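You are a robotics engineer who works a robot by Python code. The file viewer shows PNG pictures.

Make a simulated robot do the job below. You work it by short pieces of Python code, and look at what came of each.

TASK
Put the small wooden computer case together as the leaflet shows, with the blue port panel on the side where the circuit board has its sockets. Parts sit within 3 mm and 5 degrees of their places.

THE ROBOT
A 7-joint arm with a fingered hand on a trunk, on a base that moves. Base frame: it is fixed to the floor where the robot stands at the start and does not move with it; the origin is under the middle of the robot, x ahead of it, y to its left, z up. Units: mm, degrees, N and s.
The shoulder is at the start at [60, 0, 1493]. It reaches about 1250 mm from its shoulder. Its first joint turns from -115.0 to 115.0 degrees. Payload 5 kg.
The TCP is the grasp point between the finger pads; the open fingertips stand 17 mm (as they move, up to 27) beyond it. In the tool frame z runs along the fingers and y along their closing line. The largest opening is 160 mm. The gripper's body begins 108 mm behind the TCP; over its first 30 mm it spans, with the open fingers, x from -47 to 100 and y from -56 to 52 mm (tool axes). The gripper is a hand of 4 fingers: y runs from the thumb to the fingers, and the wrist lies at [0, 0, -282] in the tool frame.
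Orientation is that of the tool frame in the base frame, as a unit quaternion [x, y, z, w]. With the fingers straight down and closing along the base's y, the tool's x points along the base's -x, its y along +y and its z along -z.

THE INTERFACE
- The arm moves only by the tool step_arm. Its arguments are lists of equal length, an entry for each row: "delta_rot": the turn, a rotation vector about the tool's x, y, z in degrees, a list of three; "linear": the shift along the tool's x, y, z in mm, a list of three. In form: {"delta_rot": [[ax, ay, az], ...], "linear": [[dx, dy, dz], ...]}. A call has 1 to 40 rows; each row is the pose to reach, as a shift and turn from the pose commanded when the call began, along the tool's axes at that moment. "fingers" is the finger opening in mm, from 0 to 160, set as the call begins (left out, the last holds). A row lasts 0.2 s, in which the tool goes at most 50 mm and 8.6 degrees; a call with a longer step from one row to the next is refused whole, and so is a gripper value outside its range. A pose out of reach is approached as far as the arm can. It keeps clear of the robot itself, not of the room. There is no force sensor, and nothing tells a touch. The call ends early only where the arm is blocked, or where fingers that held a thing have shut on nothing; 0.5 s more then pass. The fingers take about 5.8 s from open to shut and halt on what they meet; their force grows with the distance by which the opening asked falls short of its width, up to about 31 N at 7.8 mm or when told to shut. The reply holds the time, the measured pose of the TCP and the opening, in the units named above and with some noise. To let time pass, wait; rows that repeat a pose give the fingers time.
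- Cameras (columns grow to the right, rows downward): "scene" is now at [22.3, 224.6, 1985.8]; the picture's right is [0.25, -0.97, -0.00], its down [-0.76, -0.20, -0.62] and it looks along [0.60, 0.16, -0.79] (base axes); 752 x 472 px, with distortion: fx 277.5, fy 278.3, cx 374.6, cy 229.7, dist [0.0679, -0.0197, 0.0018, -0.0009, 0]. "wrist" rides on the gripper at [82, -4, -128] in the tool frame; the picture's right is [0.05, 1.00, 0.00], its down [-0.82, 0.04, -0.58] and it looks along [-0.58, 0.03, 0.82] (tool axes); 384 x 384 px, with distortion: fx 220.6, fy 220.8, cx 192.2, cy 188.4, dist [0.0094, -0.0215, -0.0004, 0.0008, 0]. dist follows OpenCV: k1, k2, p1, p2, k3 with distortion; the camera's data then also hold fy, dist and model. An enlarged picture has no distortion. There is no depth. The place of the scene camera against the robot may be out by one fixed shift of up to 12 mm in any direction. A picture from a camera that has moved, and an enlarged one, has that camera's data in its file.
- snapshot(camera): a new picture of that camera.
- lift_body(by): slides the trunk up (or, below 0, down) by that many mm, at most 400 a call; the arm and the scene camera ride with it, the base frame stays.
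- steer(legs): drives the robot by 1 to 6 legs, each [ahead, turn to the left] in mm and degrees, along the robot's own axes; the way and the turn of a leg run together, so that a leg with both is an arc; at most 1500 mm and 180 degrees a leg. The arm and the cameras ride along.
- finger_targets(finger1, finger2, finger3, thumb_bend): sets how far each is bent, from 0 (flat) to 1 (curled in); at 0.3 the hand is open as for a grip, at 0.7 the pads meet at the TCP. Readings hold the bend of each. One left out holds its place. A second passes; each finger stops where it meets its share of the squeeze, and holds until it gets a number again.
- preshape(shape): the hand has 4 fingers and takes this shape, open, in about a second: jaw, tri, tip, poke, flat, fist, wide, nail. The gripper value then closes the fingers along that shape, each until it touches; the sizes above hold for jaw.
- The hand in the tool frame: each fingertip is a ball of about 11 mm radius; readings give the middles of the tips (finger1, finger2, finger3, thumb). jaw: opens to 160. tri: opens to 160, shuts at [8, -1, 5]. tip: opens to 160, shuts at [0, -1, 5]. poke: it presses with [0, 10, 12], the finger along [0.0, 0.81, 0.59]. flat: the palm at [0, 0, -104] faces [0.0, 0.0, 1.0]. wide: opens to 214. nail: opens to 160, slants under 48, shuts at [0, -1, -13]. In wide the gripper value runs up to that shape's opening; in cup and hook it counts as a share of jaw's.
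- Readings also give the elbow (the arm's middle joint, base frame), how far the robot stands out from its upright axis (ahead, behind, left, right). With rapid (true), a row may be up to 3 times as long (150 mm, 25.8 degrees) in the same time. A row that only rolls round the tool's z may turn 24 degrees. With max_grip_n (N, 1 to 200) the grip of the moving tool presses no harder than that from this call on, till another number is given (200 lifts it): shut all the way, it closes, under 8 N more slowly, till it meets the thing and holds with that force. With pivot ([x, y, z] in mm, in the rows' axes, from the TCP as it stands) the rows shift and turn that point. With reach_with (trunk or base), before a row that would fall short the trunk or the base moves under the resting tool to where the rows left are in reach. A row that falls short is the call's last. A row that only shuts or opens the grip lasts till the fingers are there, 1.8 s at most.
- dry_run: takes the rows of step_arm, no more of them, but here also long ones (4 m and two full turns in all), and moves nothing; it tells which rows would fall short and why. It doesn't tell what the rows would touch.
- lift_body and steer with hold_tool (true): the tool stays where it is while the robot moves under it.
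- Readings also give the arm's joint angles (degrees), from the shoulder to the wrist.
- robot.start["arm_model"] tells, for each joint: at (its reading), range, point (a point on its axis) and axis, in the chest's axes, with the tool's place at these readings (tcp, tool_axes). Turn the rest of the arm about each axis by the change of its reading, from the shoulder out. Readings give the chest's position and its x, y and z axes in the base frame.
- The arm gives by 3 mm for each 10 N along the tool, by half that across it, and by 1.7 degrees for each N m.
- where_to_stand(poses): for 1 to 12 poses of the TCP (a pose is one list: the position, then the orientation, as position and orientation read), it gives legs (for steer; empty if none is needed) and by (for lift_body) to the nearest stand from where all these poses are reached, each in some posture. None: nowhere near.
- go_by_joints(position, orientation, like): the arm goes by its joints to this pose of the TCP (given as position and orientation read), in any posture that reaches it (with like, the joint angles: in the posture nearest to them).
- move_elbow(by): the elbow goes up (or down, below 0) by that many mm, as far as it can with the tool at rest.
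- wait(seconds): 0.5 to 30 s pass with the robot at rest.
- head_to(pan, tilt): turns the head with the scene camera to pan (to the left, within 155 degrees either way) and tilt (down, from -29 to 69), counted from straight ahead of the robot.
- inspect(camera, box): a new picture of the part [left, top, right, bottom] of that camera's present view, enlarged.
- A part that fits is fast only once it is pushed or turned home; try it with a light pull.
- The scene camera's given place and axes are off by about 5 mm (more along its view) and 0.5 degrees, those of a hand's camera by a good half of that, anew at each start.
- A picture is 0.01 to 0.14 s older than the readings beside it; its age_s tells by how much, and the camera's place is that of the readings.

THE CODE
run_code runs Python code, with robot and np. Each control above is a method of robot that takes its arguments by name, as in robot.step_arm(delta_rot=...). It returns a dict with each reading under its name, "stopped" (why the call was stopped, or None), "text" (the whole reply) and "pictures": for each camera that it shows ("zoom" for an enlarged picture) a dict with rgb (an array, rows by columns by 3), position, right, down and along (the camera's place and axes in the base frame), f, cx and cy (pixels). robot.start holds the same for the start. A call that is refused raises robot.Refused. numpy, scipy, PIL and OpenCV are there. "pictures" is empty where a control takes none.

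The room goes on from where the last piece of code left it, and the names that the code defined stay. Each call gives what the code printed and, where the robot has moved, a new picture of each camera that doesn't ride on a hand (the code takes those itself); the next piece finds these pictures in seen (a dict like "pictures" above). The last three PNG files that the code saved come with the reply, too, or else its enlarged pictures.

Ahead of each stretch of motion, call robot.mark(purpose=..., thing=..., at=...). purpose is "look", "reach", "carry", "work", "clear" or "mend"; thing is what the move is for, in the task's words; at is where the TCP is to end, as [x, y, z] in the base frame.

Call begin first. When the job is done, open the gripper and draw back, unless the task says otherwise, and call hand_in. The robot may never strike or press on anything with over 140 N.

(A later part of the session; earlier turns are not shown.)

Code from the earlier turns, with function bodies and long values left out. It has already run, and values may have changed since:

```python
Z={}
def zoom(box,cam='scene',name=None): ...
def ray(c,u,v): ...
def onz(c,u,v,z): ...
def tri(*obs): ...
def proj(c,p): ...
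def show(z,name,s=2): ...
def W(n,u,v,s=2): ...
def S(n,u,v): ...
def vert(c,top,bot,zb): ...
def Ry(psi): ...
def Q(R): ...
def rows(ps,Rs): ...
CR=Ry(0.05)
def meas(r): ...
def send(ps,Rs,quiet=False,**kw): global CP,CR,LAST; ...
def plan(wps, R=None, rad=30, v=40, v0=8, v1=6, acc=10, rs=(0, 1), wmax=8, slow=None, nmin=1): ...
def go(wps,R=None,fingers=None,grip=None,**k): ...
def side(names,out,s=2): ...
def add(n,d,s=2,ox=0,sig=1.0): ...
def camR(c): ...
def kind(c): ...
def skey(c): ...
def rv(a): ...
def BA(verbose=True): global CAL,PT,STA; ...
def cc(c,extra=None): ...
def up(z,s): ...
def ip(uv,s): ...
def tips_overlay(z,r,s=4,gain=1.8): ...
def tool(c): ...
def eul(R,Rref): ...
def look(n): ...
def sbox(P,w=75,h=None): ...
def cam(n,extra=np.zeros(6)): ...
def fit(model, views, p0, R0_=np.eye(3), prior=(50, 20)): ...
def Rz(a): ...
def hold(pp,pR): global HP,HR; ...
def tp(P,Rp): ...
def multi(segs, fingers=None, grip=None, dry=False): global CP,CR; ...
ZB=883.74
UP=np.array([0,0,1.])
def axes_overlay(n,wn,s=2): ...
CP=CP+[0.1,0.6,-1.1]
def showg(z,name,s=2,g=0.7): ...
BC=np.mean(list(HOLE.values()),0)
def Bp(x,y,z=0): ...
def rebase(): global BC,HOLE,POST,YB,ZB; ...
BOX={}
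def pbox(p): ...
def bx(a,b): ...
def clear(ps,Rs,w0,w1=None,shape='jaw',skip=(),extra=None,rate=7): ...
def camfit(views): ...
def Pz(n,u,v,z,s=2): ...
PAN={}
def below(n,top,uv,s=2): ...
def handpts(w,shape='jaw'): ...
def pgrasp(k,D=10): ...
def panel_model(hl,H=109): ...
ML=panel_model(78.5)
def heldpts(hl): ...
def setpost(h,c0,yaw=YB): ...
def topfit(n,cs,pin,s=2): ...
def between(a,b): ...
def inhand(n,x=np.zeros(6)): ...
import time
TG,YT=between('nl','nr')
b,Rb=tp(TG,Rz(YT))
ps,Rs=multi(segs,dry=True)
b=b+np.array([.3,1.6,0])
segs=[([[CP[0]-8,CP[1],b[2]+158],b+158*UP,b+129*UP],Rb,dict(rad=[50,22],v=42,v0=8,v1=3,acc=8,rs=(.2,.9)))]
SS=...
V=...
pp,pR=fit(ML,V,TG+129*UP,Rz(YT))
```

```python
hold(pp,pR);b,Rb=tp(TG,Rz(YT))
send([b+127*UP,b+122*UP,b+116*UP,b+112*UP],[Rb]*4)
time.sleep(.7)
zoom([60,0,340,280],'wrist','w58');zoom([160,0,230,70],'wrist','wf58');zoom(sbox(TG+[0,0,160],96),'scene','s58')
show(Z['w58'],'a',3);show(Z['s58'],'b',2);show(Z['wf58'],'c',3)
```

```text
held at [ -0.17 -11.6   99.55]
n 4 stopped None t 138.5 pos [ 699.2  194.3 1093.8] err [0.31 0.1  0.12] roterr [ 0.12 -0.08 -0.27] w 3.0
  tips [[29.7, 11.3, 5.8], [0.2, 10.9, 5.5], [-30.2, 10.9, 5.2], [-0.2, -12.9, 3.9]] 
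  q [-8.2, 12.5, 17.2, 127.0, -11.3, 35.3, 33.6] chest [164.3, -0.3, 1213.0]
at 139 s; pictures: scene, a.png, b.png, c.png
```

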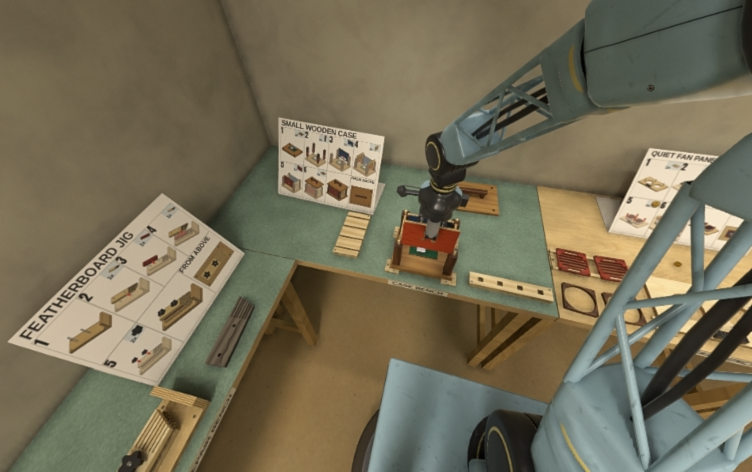

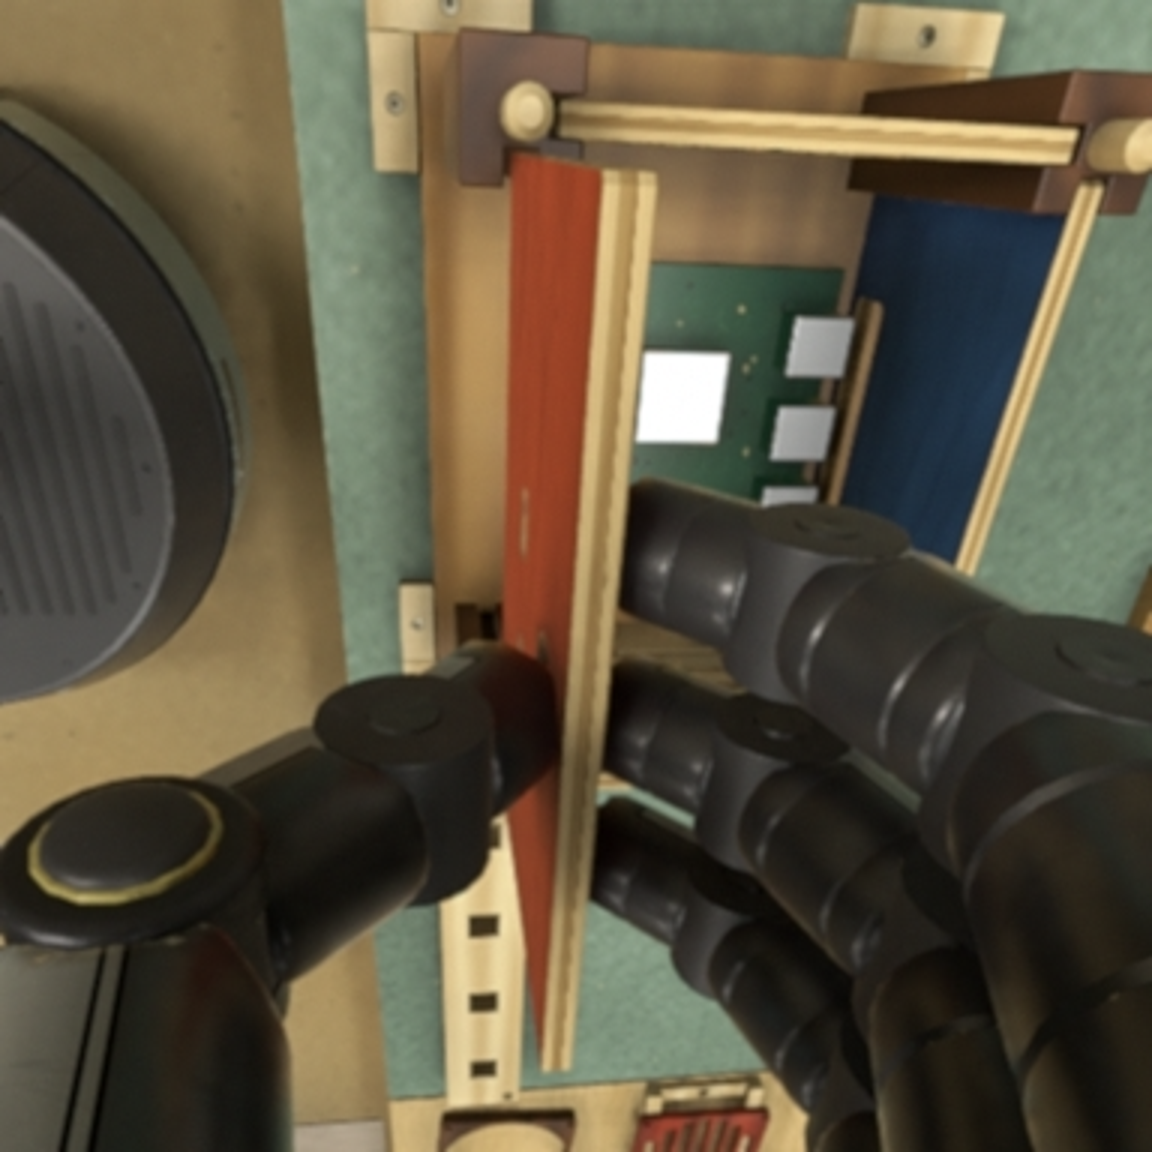

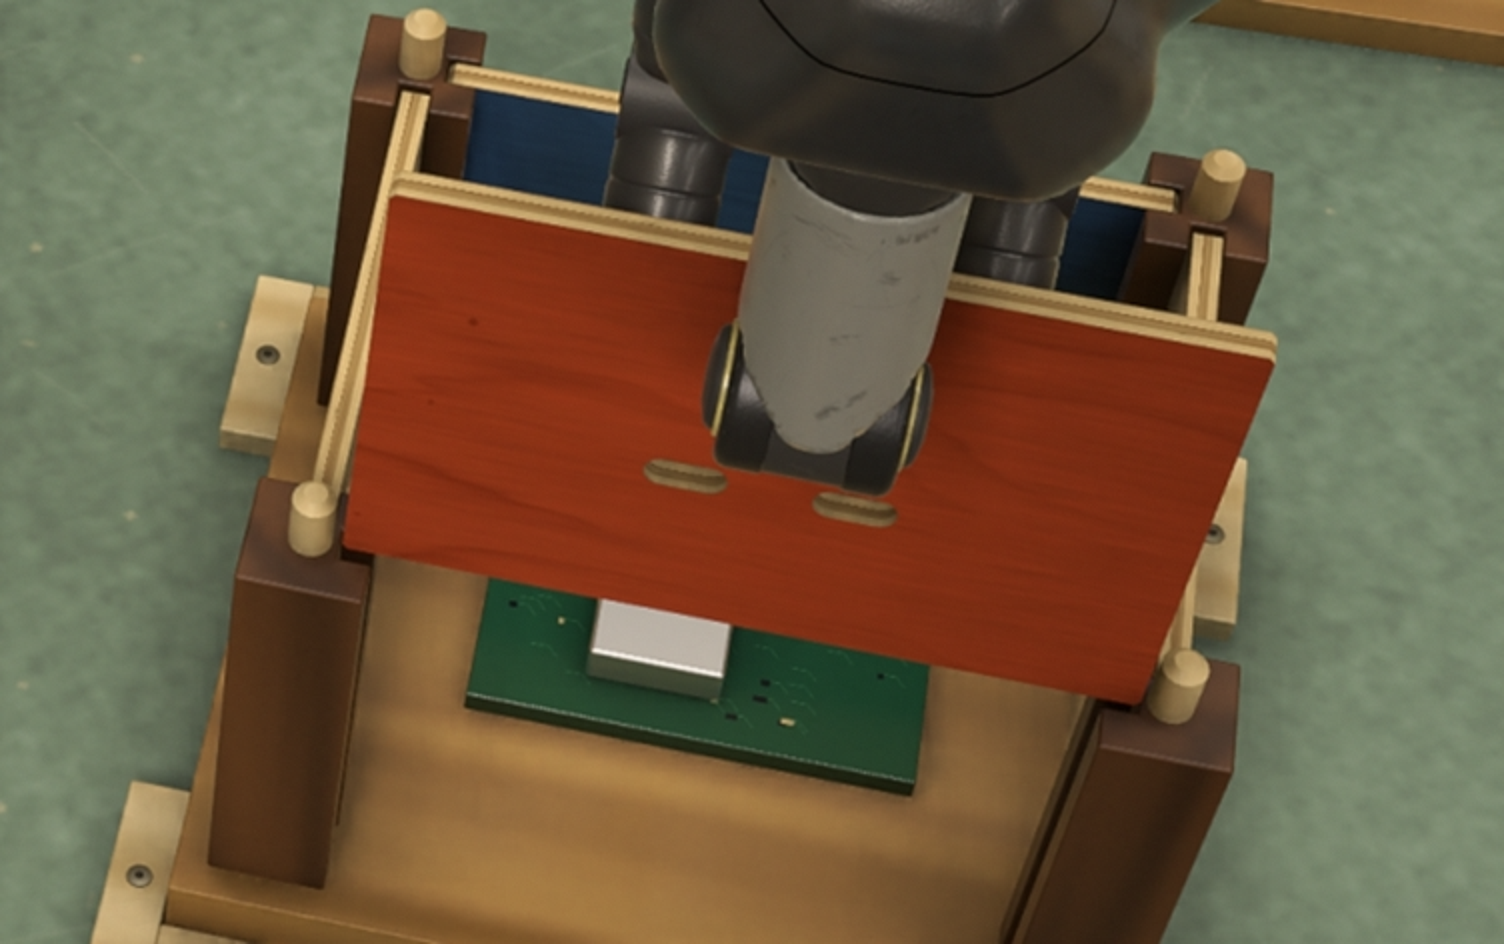

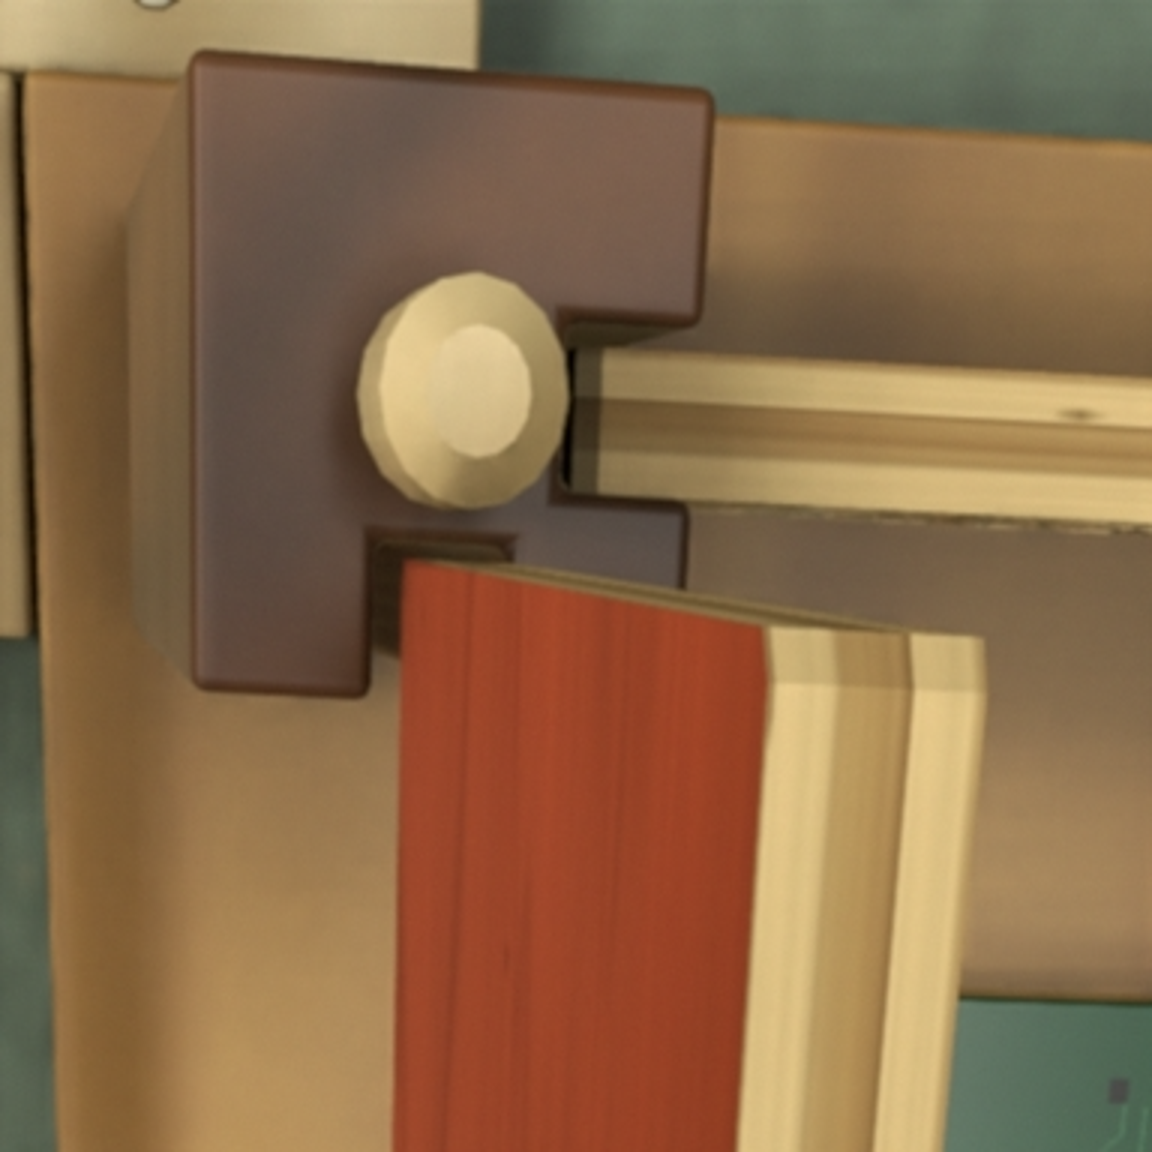

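```python
V=[('w58',3,0,dict(tnr=(541,1074),tfr=(571,1074)),dict(sNl=(395,103),sLf=(927,36),sNr=(417,623))),
   ('wf58',3,0,dict(cnl=(405,561),dnl=(765,627),dfl=(982,637)),dict(nltnl=(190,48),nltfl=(717,91),nltnr=(192,690),nlpin=(481,391))),
   ('s58',2,0,dict(tnl=(388,195),tfl=(393,170),tnr=(1275,361),tfr=(1277,333),bnl=(344,547),bnr=(1141,705)),SS)]
pp,pR=fit(ML,V,TG+112*UP,Rz(YT))
print(pp-TG)
for e in (1,-1): print(pp+pR@np.array([0,78.5*e,0])-(TG+Rz(YT)@np.array([0,78.5*e,0])))
```

```text
pose [699.83 193.37 992.83] rot [ 0.04  0.03 -0.2 ] sd [0.16 0.08 0.27 0.06 0.08 0.08]
 cam [[-0.02, 0.12, -0.1, -0.01, -0.01, -0.01], [0.07, -0.77, 0.1, -0.07, 0.08, 0.02]] 
 res [ 0.1  0.9 -0.8 -0.3 -0.6 -0.   0.8  0.8 -0.3  0.7  0.5 -0.   0.2 -0.5 -0.2  0.3  0.8  3.2 -2.4 -1.1  3.1 -1.4 -1.3  0.1 -0.2  0.3  0.4  0.5  1.2 -1.2  1.
  0.2 -1.4  1.  -0.5  0.3  0.9  3.4  0.6  3.  -0.5  1.5  1.6  1.9 -1.7 -0.9 -0.3 -0.2 -1.5 -1.3  0.3 -1.7  0.5 -1.8 -0.6 -1.4  0.4 -0.6  0.3  0.6 -1.3 -0.9]
[  0.5   -0.45 111.37]
[  0.78  -0.45 111.43]
[  0.23  -0.46 111.31]
at 139 s; pictures: none, as the robot has not moved
```

```python
p0=CP.copy();d=np.array([-.5,.35,0])
send([p0+d-0.7*UP,p0+d-3*UP,p0+d-6.5*UP],[CR]*3)
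time.sleep(.6)
zoom([160,0,230,70],'wrist','wf59');zoom(sbox(TG+[0,0,160],96),'scene','s59')
show(Z['s59'],'b',2);show(Z['wf59'],'c',3)
```

```text
n 3 stopped None t 139.5 pos [ 698.8  195.3 1088.4] err [0.41 0.75 1.22] roterr [ 0.12 -0.08 -0.27] w 3.0
  tips [[29.7, 11.3, 5.8], [0.2, 10.9, 5.5], [-30.2, 10.9, 5.2], [-0.2, -12.9, 3.9]] 
  q [-8.5, 13.0, 17.1, 127.3, -11.8, 34.5, 34.3] chest [164.2, -0.2, 1213.0]
at 139 s; pictures: scene, b.png, c.png
```

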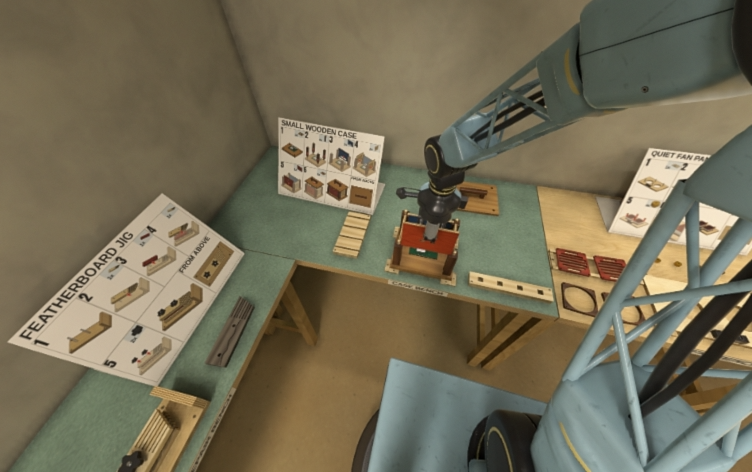

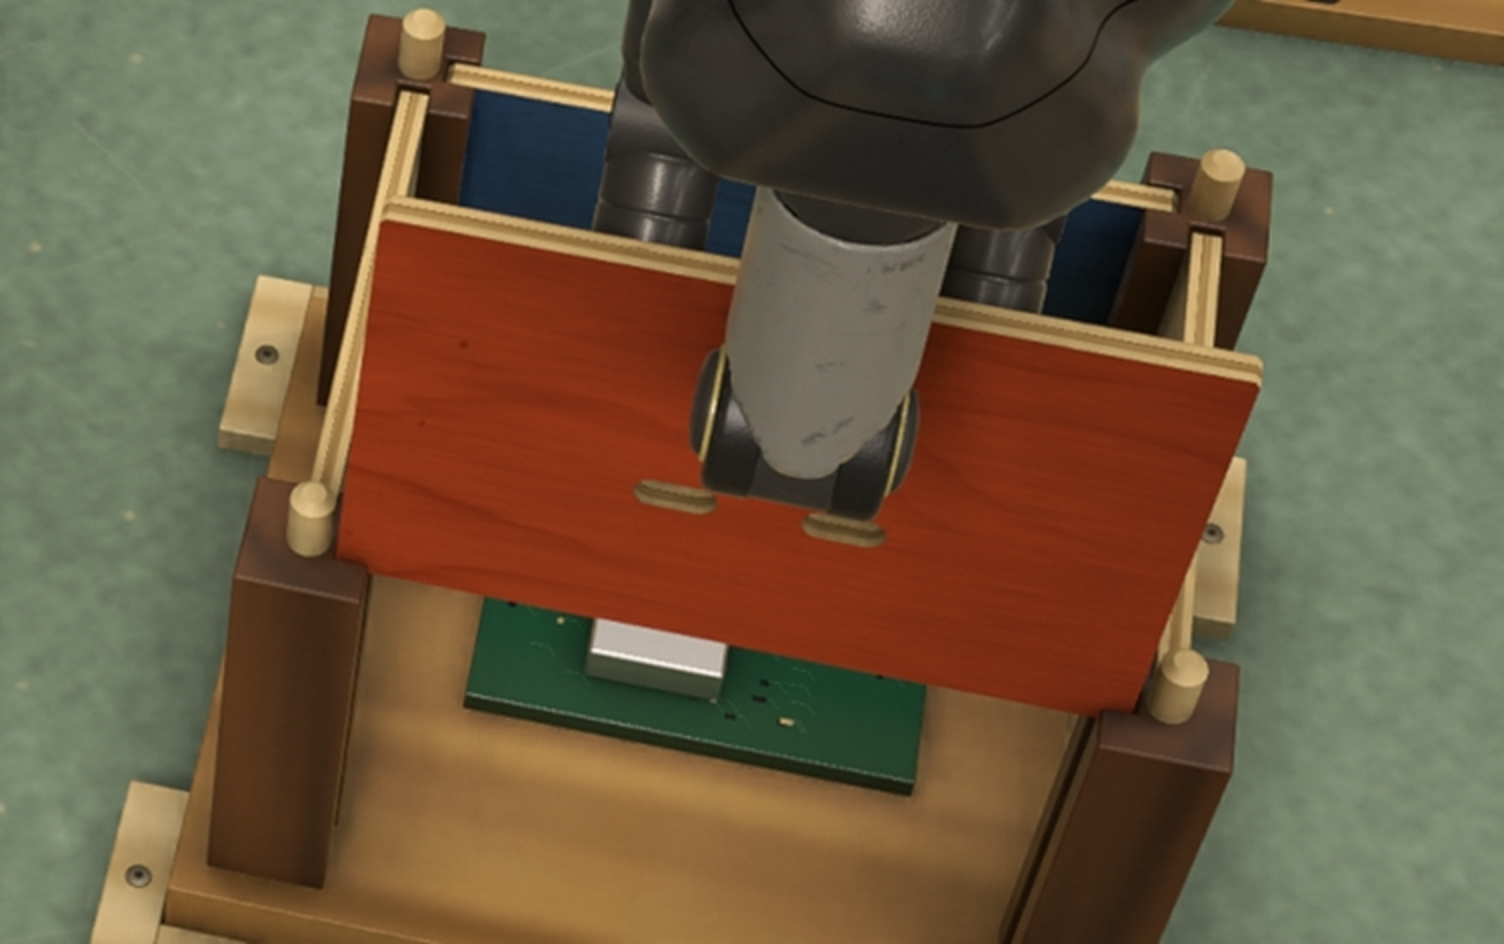

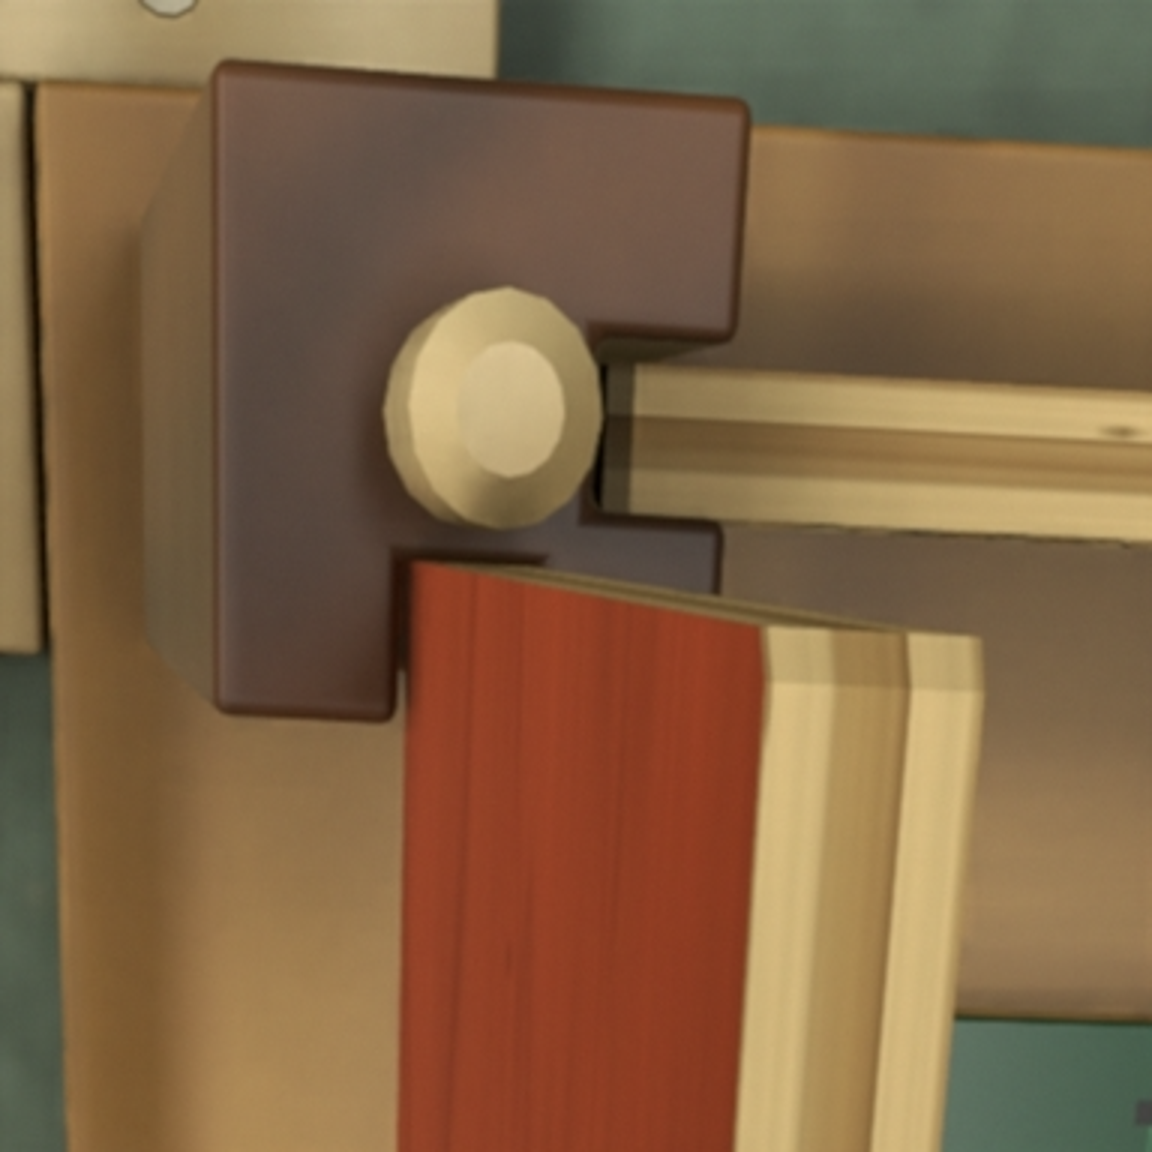

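```python
seat=CP+np.array([.5,-.3,-105.2])
robot.mark(purpose='work',thing='red front panel',at=[float(x) for x in seat])
go([seat+[0,0,-1.5]],v=20,v0=5,v1=4,acc=6)
time.sleep(.6)
zoom([60,0,340,280],'wrist','w60');zoom(sbox(BC+[0,0,60] if len(BC)==3 else np.r_[BC,ZB+60],110),'scene','s60');zoom([438,172,508,222],'scene','lid2')
show(Z['s60'],'a',2);show(Z['w60'],'b',3);show(Z['lid2'],'c',2)
```

```text
n 8 stopped None t 141.4 pos [698.9 195.1 981.8] err [0.01 0.85 1.32] roterr [ 0.11 -0.08 -0.19] w 3.0
  tips [[29.7, 11.3, 5.8], [0.2, 10.9, 5.5], [-30.2, 10.9, 5.2], [-0.2, -12.9, 3.9]] 
  q [-13.3, 23.8, 12.2, 130.1, -21.4, 21.5, 43.6] chest [164.1, -1.1, 1213.6]
at 141 s; pictures: scene, a.png, b.png, c.png
```

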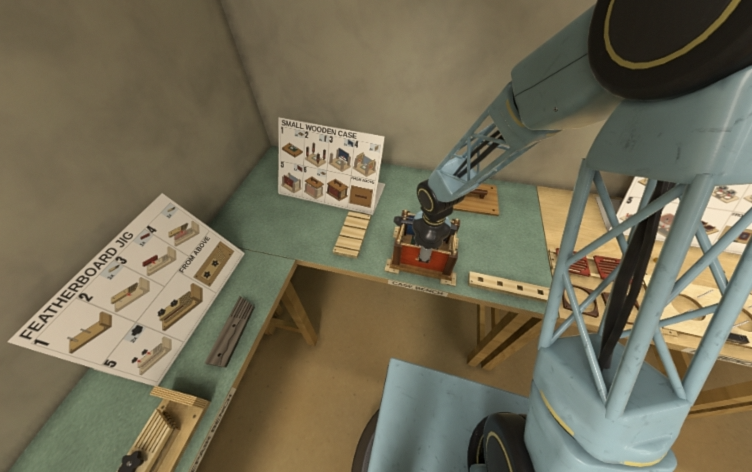

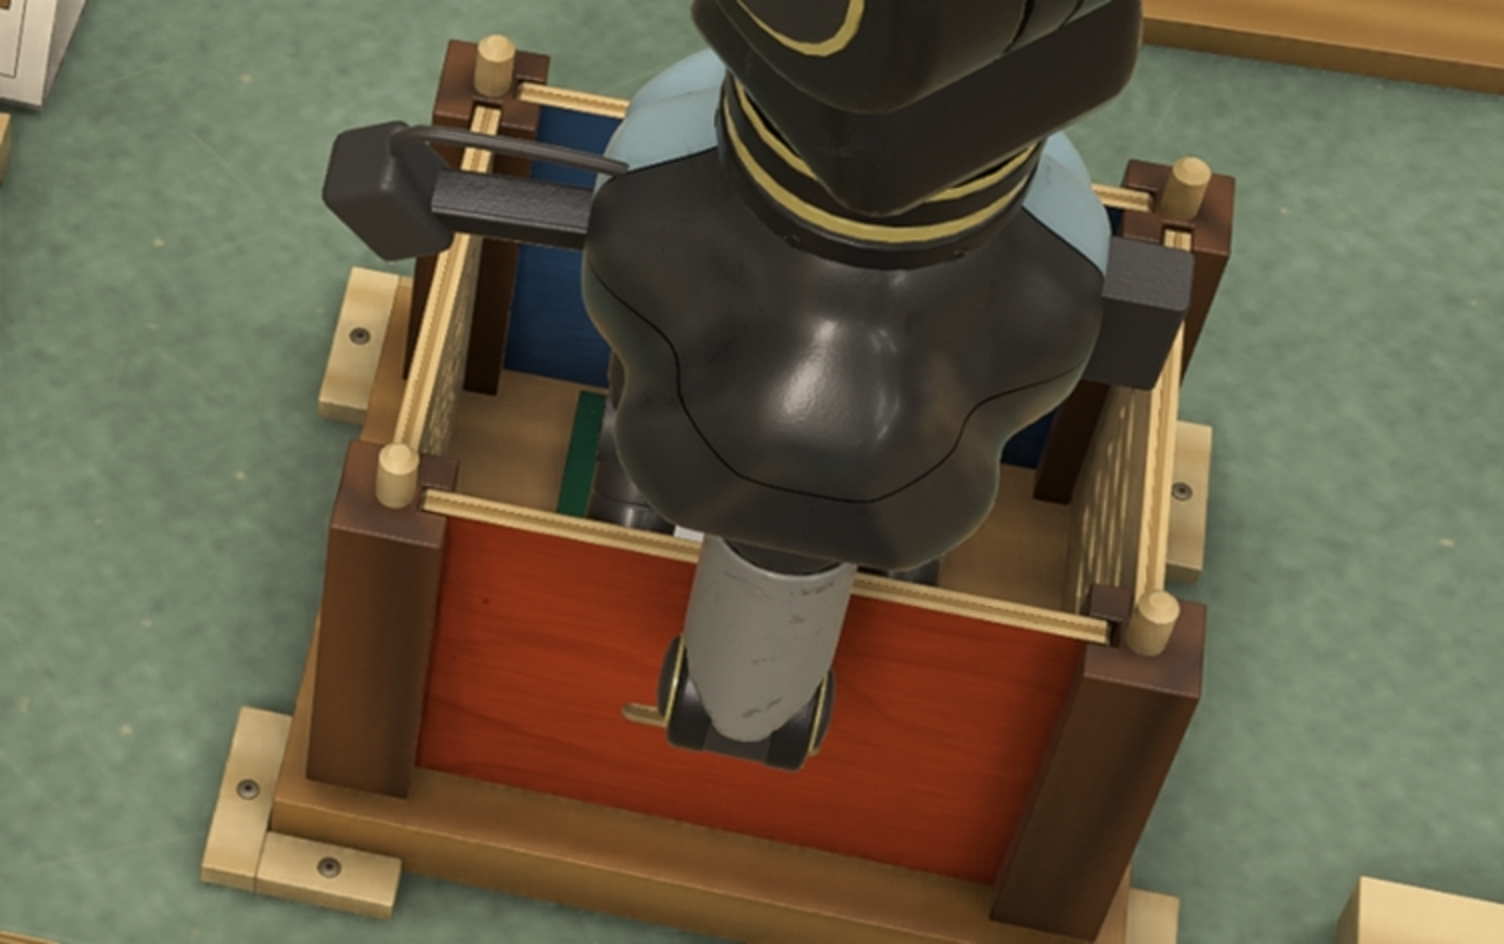

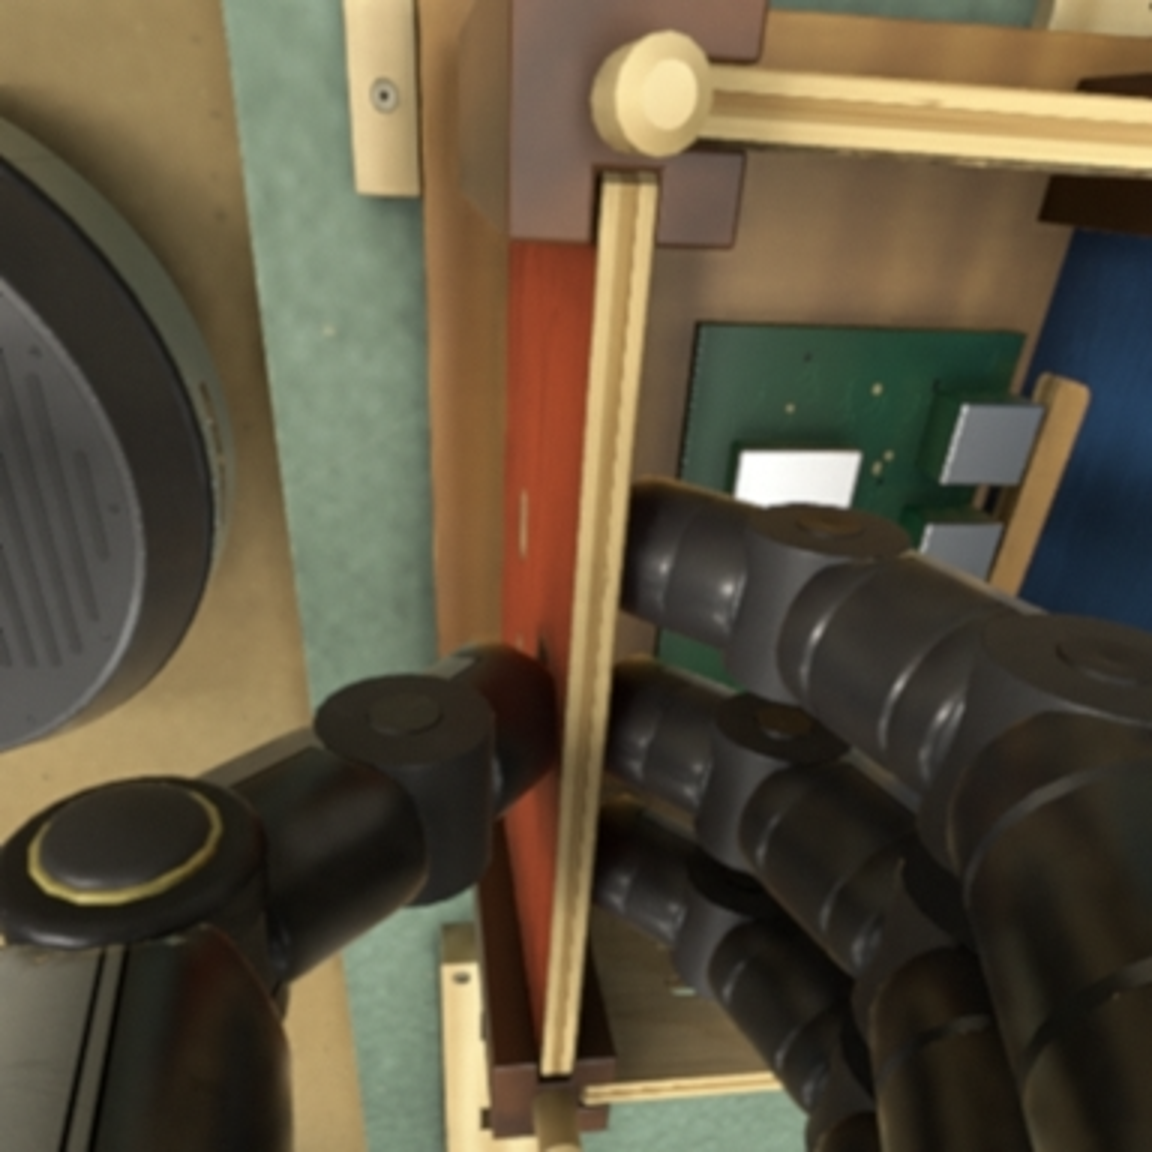

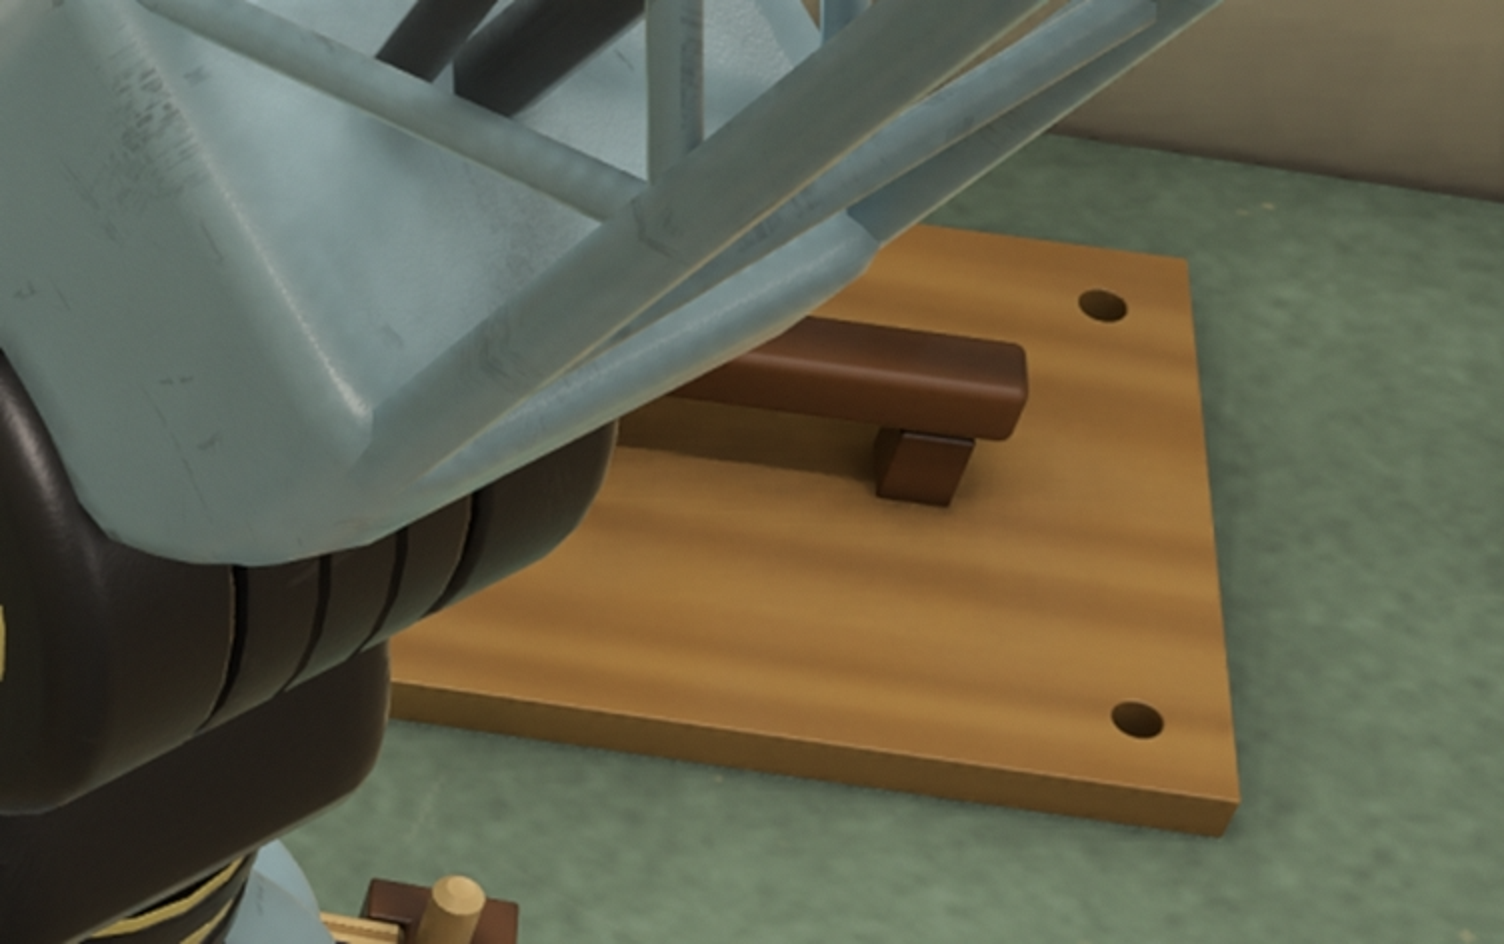

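```python
for k in PT:
    if k.startswith('l'): print(k,PT[k])
show(Z['lid1'],'a',2);show(Z['lid'],'b',2)
for z in (871,872,874):
  print(z,[np.round(Pz('lid2',u,v,z,2),1) for u,v in ((1137,720),(1103,306),(1240,801),(1188,260),(878,495),(949,505))])
print(Pz('lid2',1222,837,860.3,2))
```

```text
lbnl [1008.57  140.05  860.42]
lbnr [1019.44  -69.23  860.42]
lhfl [1159.55  128.1   871.34]
lhfr [1168.2   -41.68  871.33]
lhnl [1029.56  121.43  871.35]
lhnr [1038.34  -48.3   871.33]
ltfl [1177.65  148.7   871.35]
ltfr [1188.79  -60.44  871.38]
ltnl [1008.78  139.95  871.34]
ltnr [1019.51  -69.16  871.33]
871 [array([1039.3,  -48.6,  871. ]), array([1169.3,  -42.1,  871. ]), array([1020.8,  -69.4,  871. ]), array([1189.9,  -61.1,  871. ]), array([1094.6,    6.4,  871. ]), array([1095.3,   -8.9,  871. ])]
872 [array([1038.3,  -48.2,  872. ]), array([1168.1,  -41.8,  872. ]), array([1019.8,  -69. ,  872. ]), array([1188.7,  -60.8,  872. ]), array([1093.5,    6.6,  872. ]), array([1094.2,   -8.6,  872. ])]
874 [array([1036.2,  -47.6,  874. ]), array([1165.7,  -41.2,  874. ]), array([1017.8,  -68.3,  874. ]), array([1186.3,  -60.1,  874. ]), array([1091.3,    7.2,  874. ]), array([1092.,   -8.,  874.])]
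[1020.07  -69.27  860.3 ]
at 141 s; pictures: a.png, b.png
```

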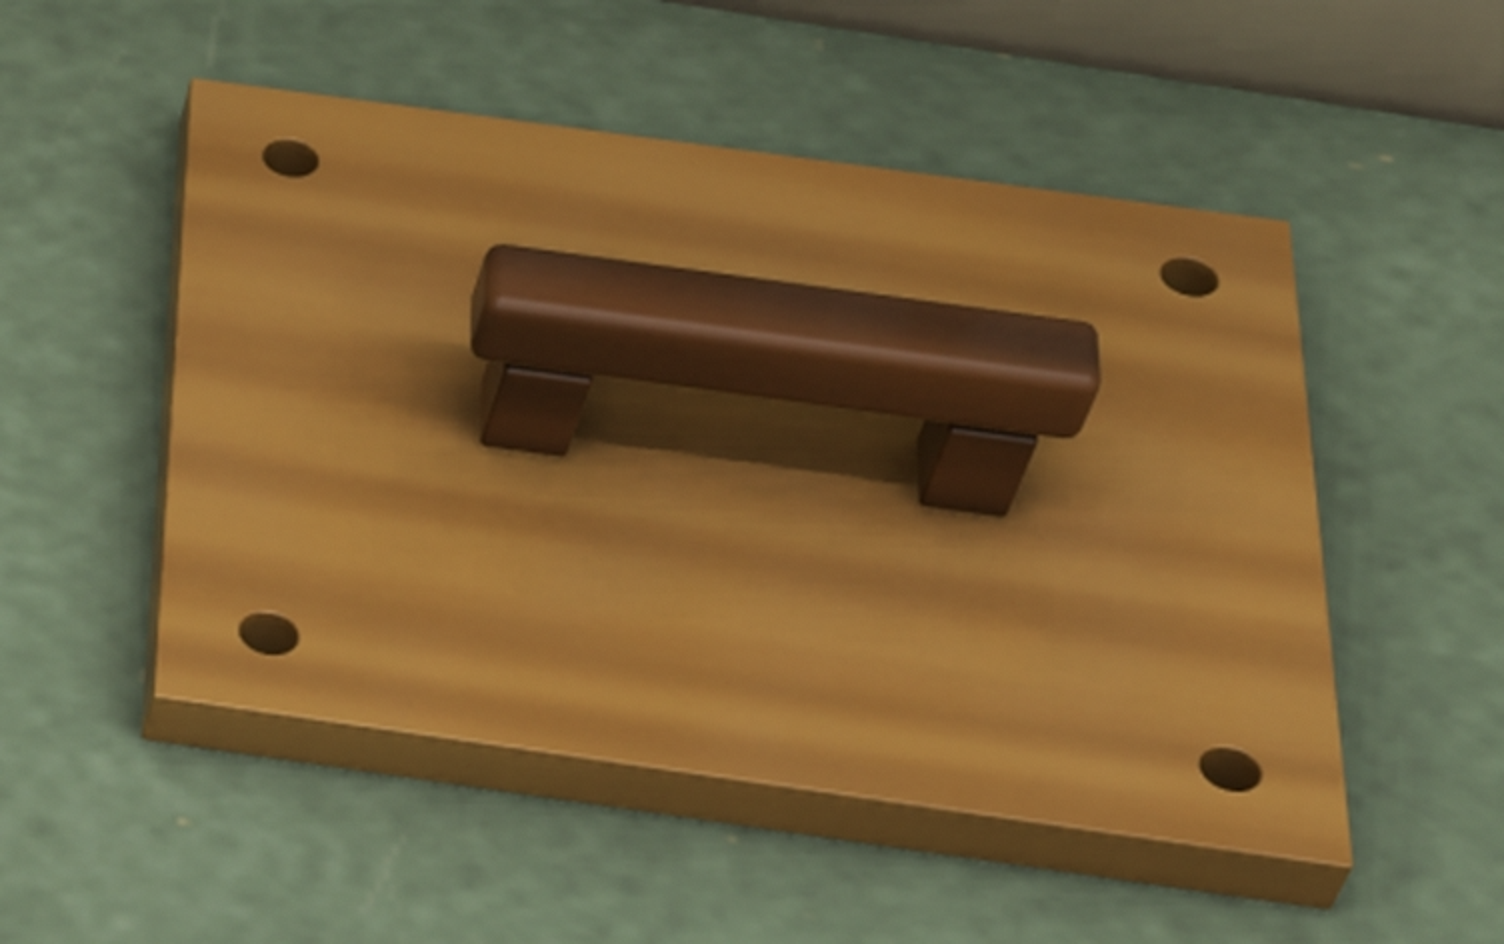

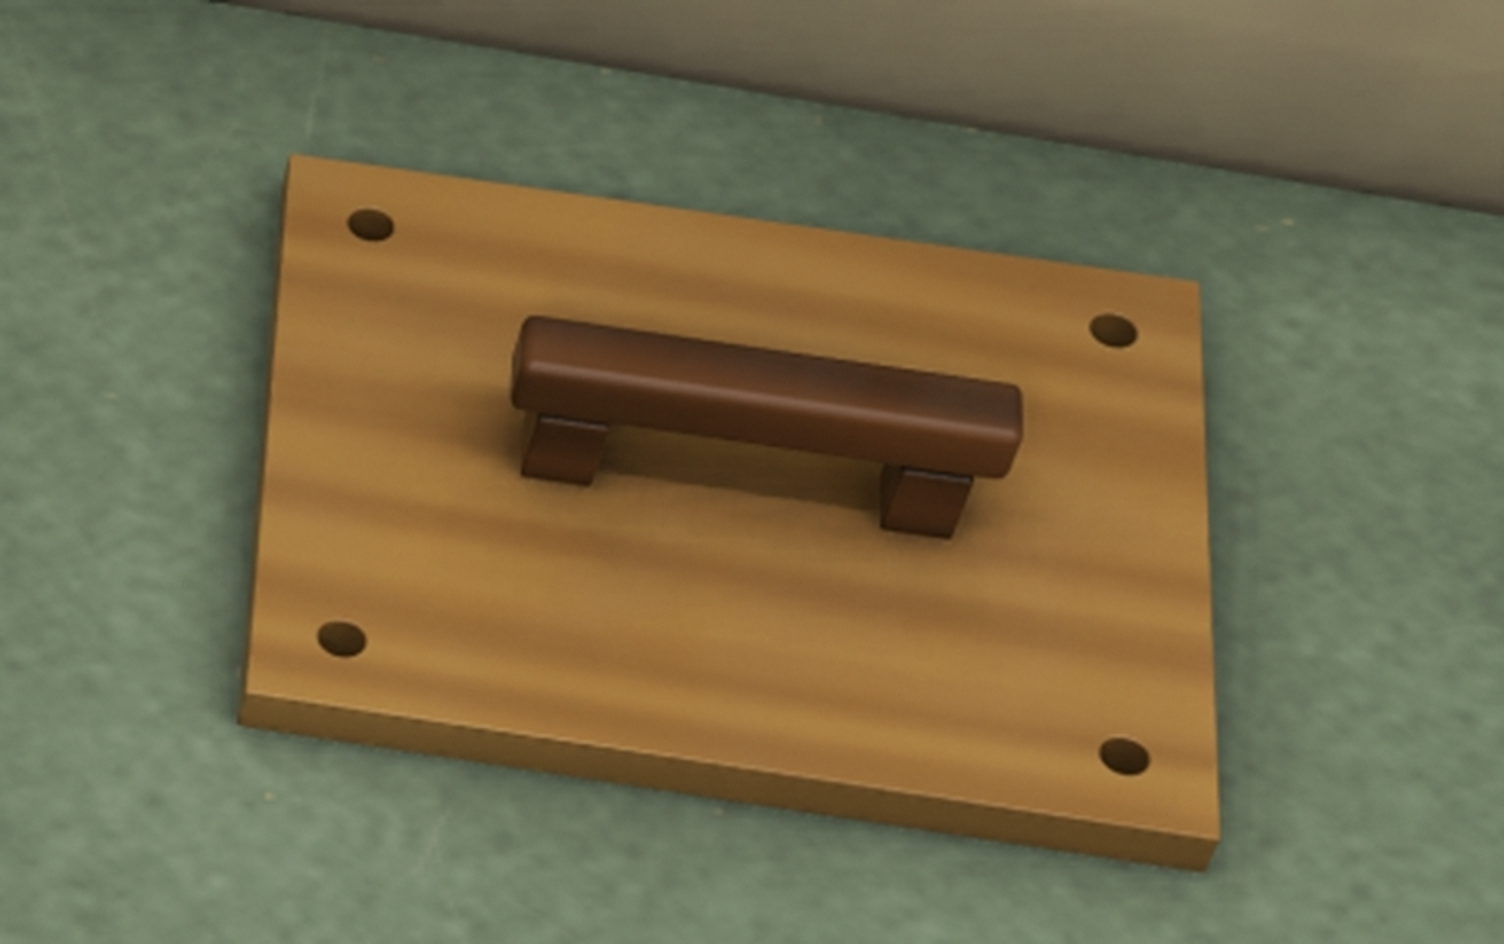

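```python
LC=np.mean([PT[k] for k in ('lhfl','lhfr','lhnl','lhnr')],0);YL=2.95;RL=Rz(YL);print(LC)
def onx(n,u,v,x,s=2):
    a=RL.T@(Pz(n,u,v,871.3,s)-LC);b_=RL.T@(Pz(n,u,v,971.3,s)-LC)
    t=(x-a[0])/(b_[0]-a[0]);return np.round(a+t*(b_-a),1)
for n,holes,pts in (('lid1',[(269,633),(1230,769),(290,159),(1189,277)],dict(legb=(484,445),legb2=(1006,516),legt=(508,366),barb=(760,395),bart=(790,340),barf=(790,283),endl=(482,300),endr=(1102,382))),
              ('lid',[(342,639),(1124,757),(371,225),(1113,331)],dict(legb=(523,477),legb2=(951,539),legt=(542,417),barb=(750,442),bart=(770,398),barf=(770,350),endl=(519,365),endr=(1024,434)))):
    print(n,[np.round(RL.T@(Pz(n,u,v,871.3,2)-LC),1) for u,v in holes])
    for k,(u,v) in pts.items():
        print(k,np.round(RL.T@(Pz(n,u,v,871.3,2)-LC),1),[onx(n,u,v,x*(1 if k=='barf' else -1)) for x in (7,8,9)])
print(Pz('lid2',1300,170,860.3,2))
```

```text
[1098.91   39.89  871.34]
lid1 [array([-64.8,  85. ,  -0. ]), array([-64.9, -84.9,  -0. ]), array([64.8, 85. , -0. ]), array([ 65., -85.,  -0.])]
legb [-7.8 47.  -0. ] [array([-7. , 46.8, -0.8]), array([-8. , 47.1,  0.1]), array([-9. , 47.3,  1. ])]
legb2 [ -7.7 -48.1  -0. ] [array([ -7. , -48.3,  -0.7]), array([ -8. , -48. ,   0.2]), array([ -9. , -47.7,   1.1])]
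legt [14.5 42.8 -0. ] [array([-7. , 47.3, 19.5]), array([-8. , 47.5, 20.4]), array([-9. , 47.7, 21.3])]
barb [15.9 -3.9 -0. ] [array([-7. ,  2.1, 20.7]), array([-8. ,  2.3, 21.6]), array([-9. ,  2.6, 22.5])]
bart [32.2 -9.7 -0. ] [array([-7. ,  0.5, 34.9]), array([-8. ,  0.8, 35.8]), array([-9. ,  1. , 36.7])]
barf [ 48.2 -10.   -0. ] [array([ 7. ,  0.6, 36.1]), array([ 8. ,  0.3, 35.2]), array([ 9. ,  0. , 34.3])]
endl [31.9 47.8 -0. ] [array([-7. , 55.5, 34.6]), array([-8. , 55.7, 35.5]), array([-9. , 55.9, 36.4])]
endr [ 32.2 -67.3  -0. ] [array([ -7. , -54.7,  34.9]), array([ -8. , -54.4,  35.7]), array([ -9. , -54. ,  36.6])]
lid [array([-65.2,  84.9,  -0. ]), array([-65.4, -84.8,  -0. ]), array([65.1, 84.9, -0. ]), array([ 64.9, -85. ,  -0. ])]
legb [-8.2 47.2 -0. ] [array([-7. , 47. , -1.3]), array([-8. , 47.1, -0.2]), array([-9. , 47.3,  0.8])]
legb2 [ -8.  -47.9  -0. ] [array([ -7. , -48.2,  -1.1]), array([ -8. , -47.9,  -0. ]), array([ -9. , -47.7,   1. ])]
legt [11.4 43.6 -0. ] [array([-7. , 46.9, 18.9]), array([-8. , 47.1, 19.9]), array([-9. , 47.3, 20.9])]
barb [13.  -3.2 -0. ] [array([-7. ,  1.4, 20.5]), array([-8. ,  1.6, 21.5]), array([-9. ,  1.8, 22.6])]
bart [27.7 -7.5 -0. ] [array([-7. ,  0.4, 35.2]), array([-8. ,  0.7, 36.2]), array([-9. ,  0.9, 37.2])]
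barf [43.  -7.3 -0. ] [array([ 7. ,  0.8, 36. ]), array([ 8. ,  0.6, 35. ]), array([ 9. ,  0.3, 34. ])]
endl [26.7 49.3 -0. ] [array([-7. , 55.2, 34.2]), array([-8. , 55.4, 35.2]), array([-9. , 55.6, 36.2])]
endr [ 27.9 -64.4  -0. ] [array([ -7. , -54.6,  35.4]), array([ -8. , -54.4,  36.4]), array([ -9. , -54.1,  37.4])]
[1241.44  -90.97  860.3 ]
at 141 s; pictures: none, as the robot has not moved
```

```python
from scipy.spatial.transform import Rotation as _R
BOX['red']=[(np.array([695.,121.,ZB]),np.array([703.5,266.,ZB+109]))]
BOX['wall']=[(np.array([1235.,-900,860]),np.array([1300.,900,2000]))]
Rl=Rz(YL)@_R.from_rotvec(np.radians([0,-4.5,0])).as_matrix()@Ry(-90);print(Rl)
BAR=LC+27.5*UP
g=BAR-Rl@np.array([0,-1,5.])+np.array([-1.5,0,-1.]);print(g)
u=(g-CP)*[1,1,0];u/=np.linalg.norm(u)
p1=np.array([CP[0],CP[1],1052.])
segs=[([p1,p1+u*215,g+50*UP,g],Rl,dict(rad=[32,70,30],v=45,v0=10,v1=3,acc=8,rs=(.15,.8)))]
ps,Rs=multi(segs,dry=True)
for p,R in zip(ps,Rs): print(np.round(p,1))
print(clear(ps,Rs,16,34))
```

```text
[[-0.05  1.    0.08]
 [ 1.    0.05  0.  ]
 [-0.    0.08 -1.  ]]
[1098.02   39.92  902.9 ]
17 every row is in reach
fingertips at the last pose, as now bent (base frame): [[1108.0, 69.0, 899.0], [1109.0, 39.0, 899.0], [1111.0, 9.0, 899.0], [1085.0, 38.0, 899.0]]
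[698.9 194.2 993.8]
[ 698.9  194.2 1014.6]
[ 704.5  192.1 1041.7]
[ 734.9  180.3 1052. ]
[ 774.4  165.  1052. ]
[ 814.9  149.4 1052. ]
[ 855.3  133.7 1051.2]
[ 895.4  118.3 1045.2]
[ 934.3  103.2 1033.2]
[ 971.4   88.9 1016.1]
[1008.1   74.7  997.8]
[1044.2   60.7  979.8]
[1074.9   48.8  964.3]
[1093.8   41.5  944.4]
[1098.    39.9  923.6]
[1098.    39.9  909.5]
[1098.    39.9  902.9]
clear {'blue': (39.8, 7), 's1': (39.9, 0), 'red': (4.5, 0), 'bench': (23.8, 16), 'nl': (31.6, 0), 'nr': (32.1, 0), 'fr': (26.0, 7)}
4.5
at 141 s; pictures: scene
```

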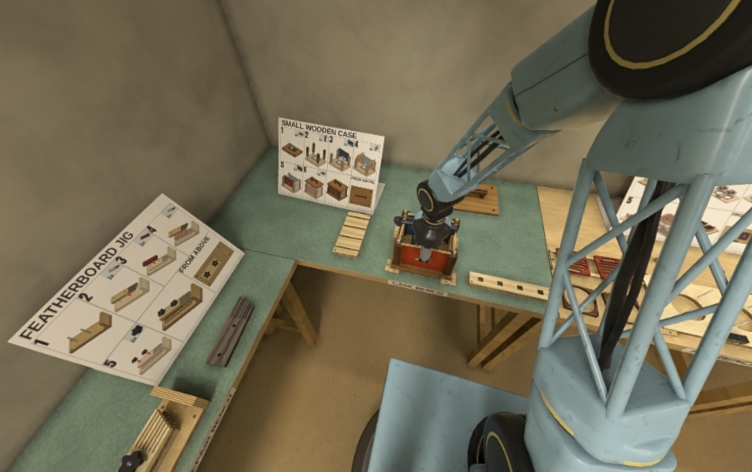

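```python
robot.mark(purpose='clear',thing='red front panel',at=[float(CP[0]),float(CP[1]),1042.])
send([CP],[CR],fingers=14)
robot.mark(purpose='reach',thing='lid',at=[float(x) for x in g])
multi(segs,fingers=32)
time.sleep(.6)
zoom([20,0,380,360],'wrist','w61');zoom([438,165,508,222],'scene','s61');zoom(sbox(np.r_[BC[:2],ZB+80],110),'scene','c61')
show(Z['s61'],'a',2);show(Z['w61'],'b',3);show(Z['c61'],'c',2)
```

```text
n 1 stopped None t 142.9 pos [699.4 194.7 981.8] err [0.51 0.45 1.32] roterr [ 0.12 -0.08 -0.27] w 14.1
  tips [[30.3, 17.4, 6.1], [0.2, 16.8, 5.5], [-30.3, 16.9, 5.7], [0.2, -18.6, 3.4]] 
  q [-13.2, 23.9, 12.2, 130.1, -21.4, 21.5, 43.6] chest [164.3, -1.0, 1213.5]
n 17 stopped None t 146.7 pos [1097.8   37.9  903.1] err [-0.22 -2.02  0.2 ] roterr [ 0.05 -0.04 -0.11] w 33.1
  tips [[30.2, 25.7, 5.5], [0.3, 27.4, 5.5], [-29.8, 25.6, 5.9], [-0.2, -28.6, 4.4]] 
  q [5.3, 61.3, 15.2, 65.9, -17.1, 50.3, 9.3] chest [164.4, -1.0, 1213.5]
at 147 s; pictures: scene, a.png, b.png, c.png
```

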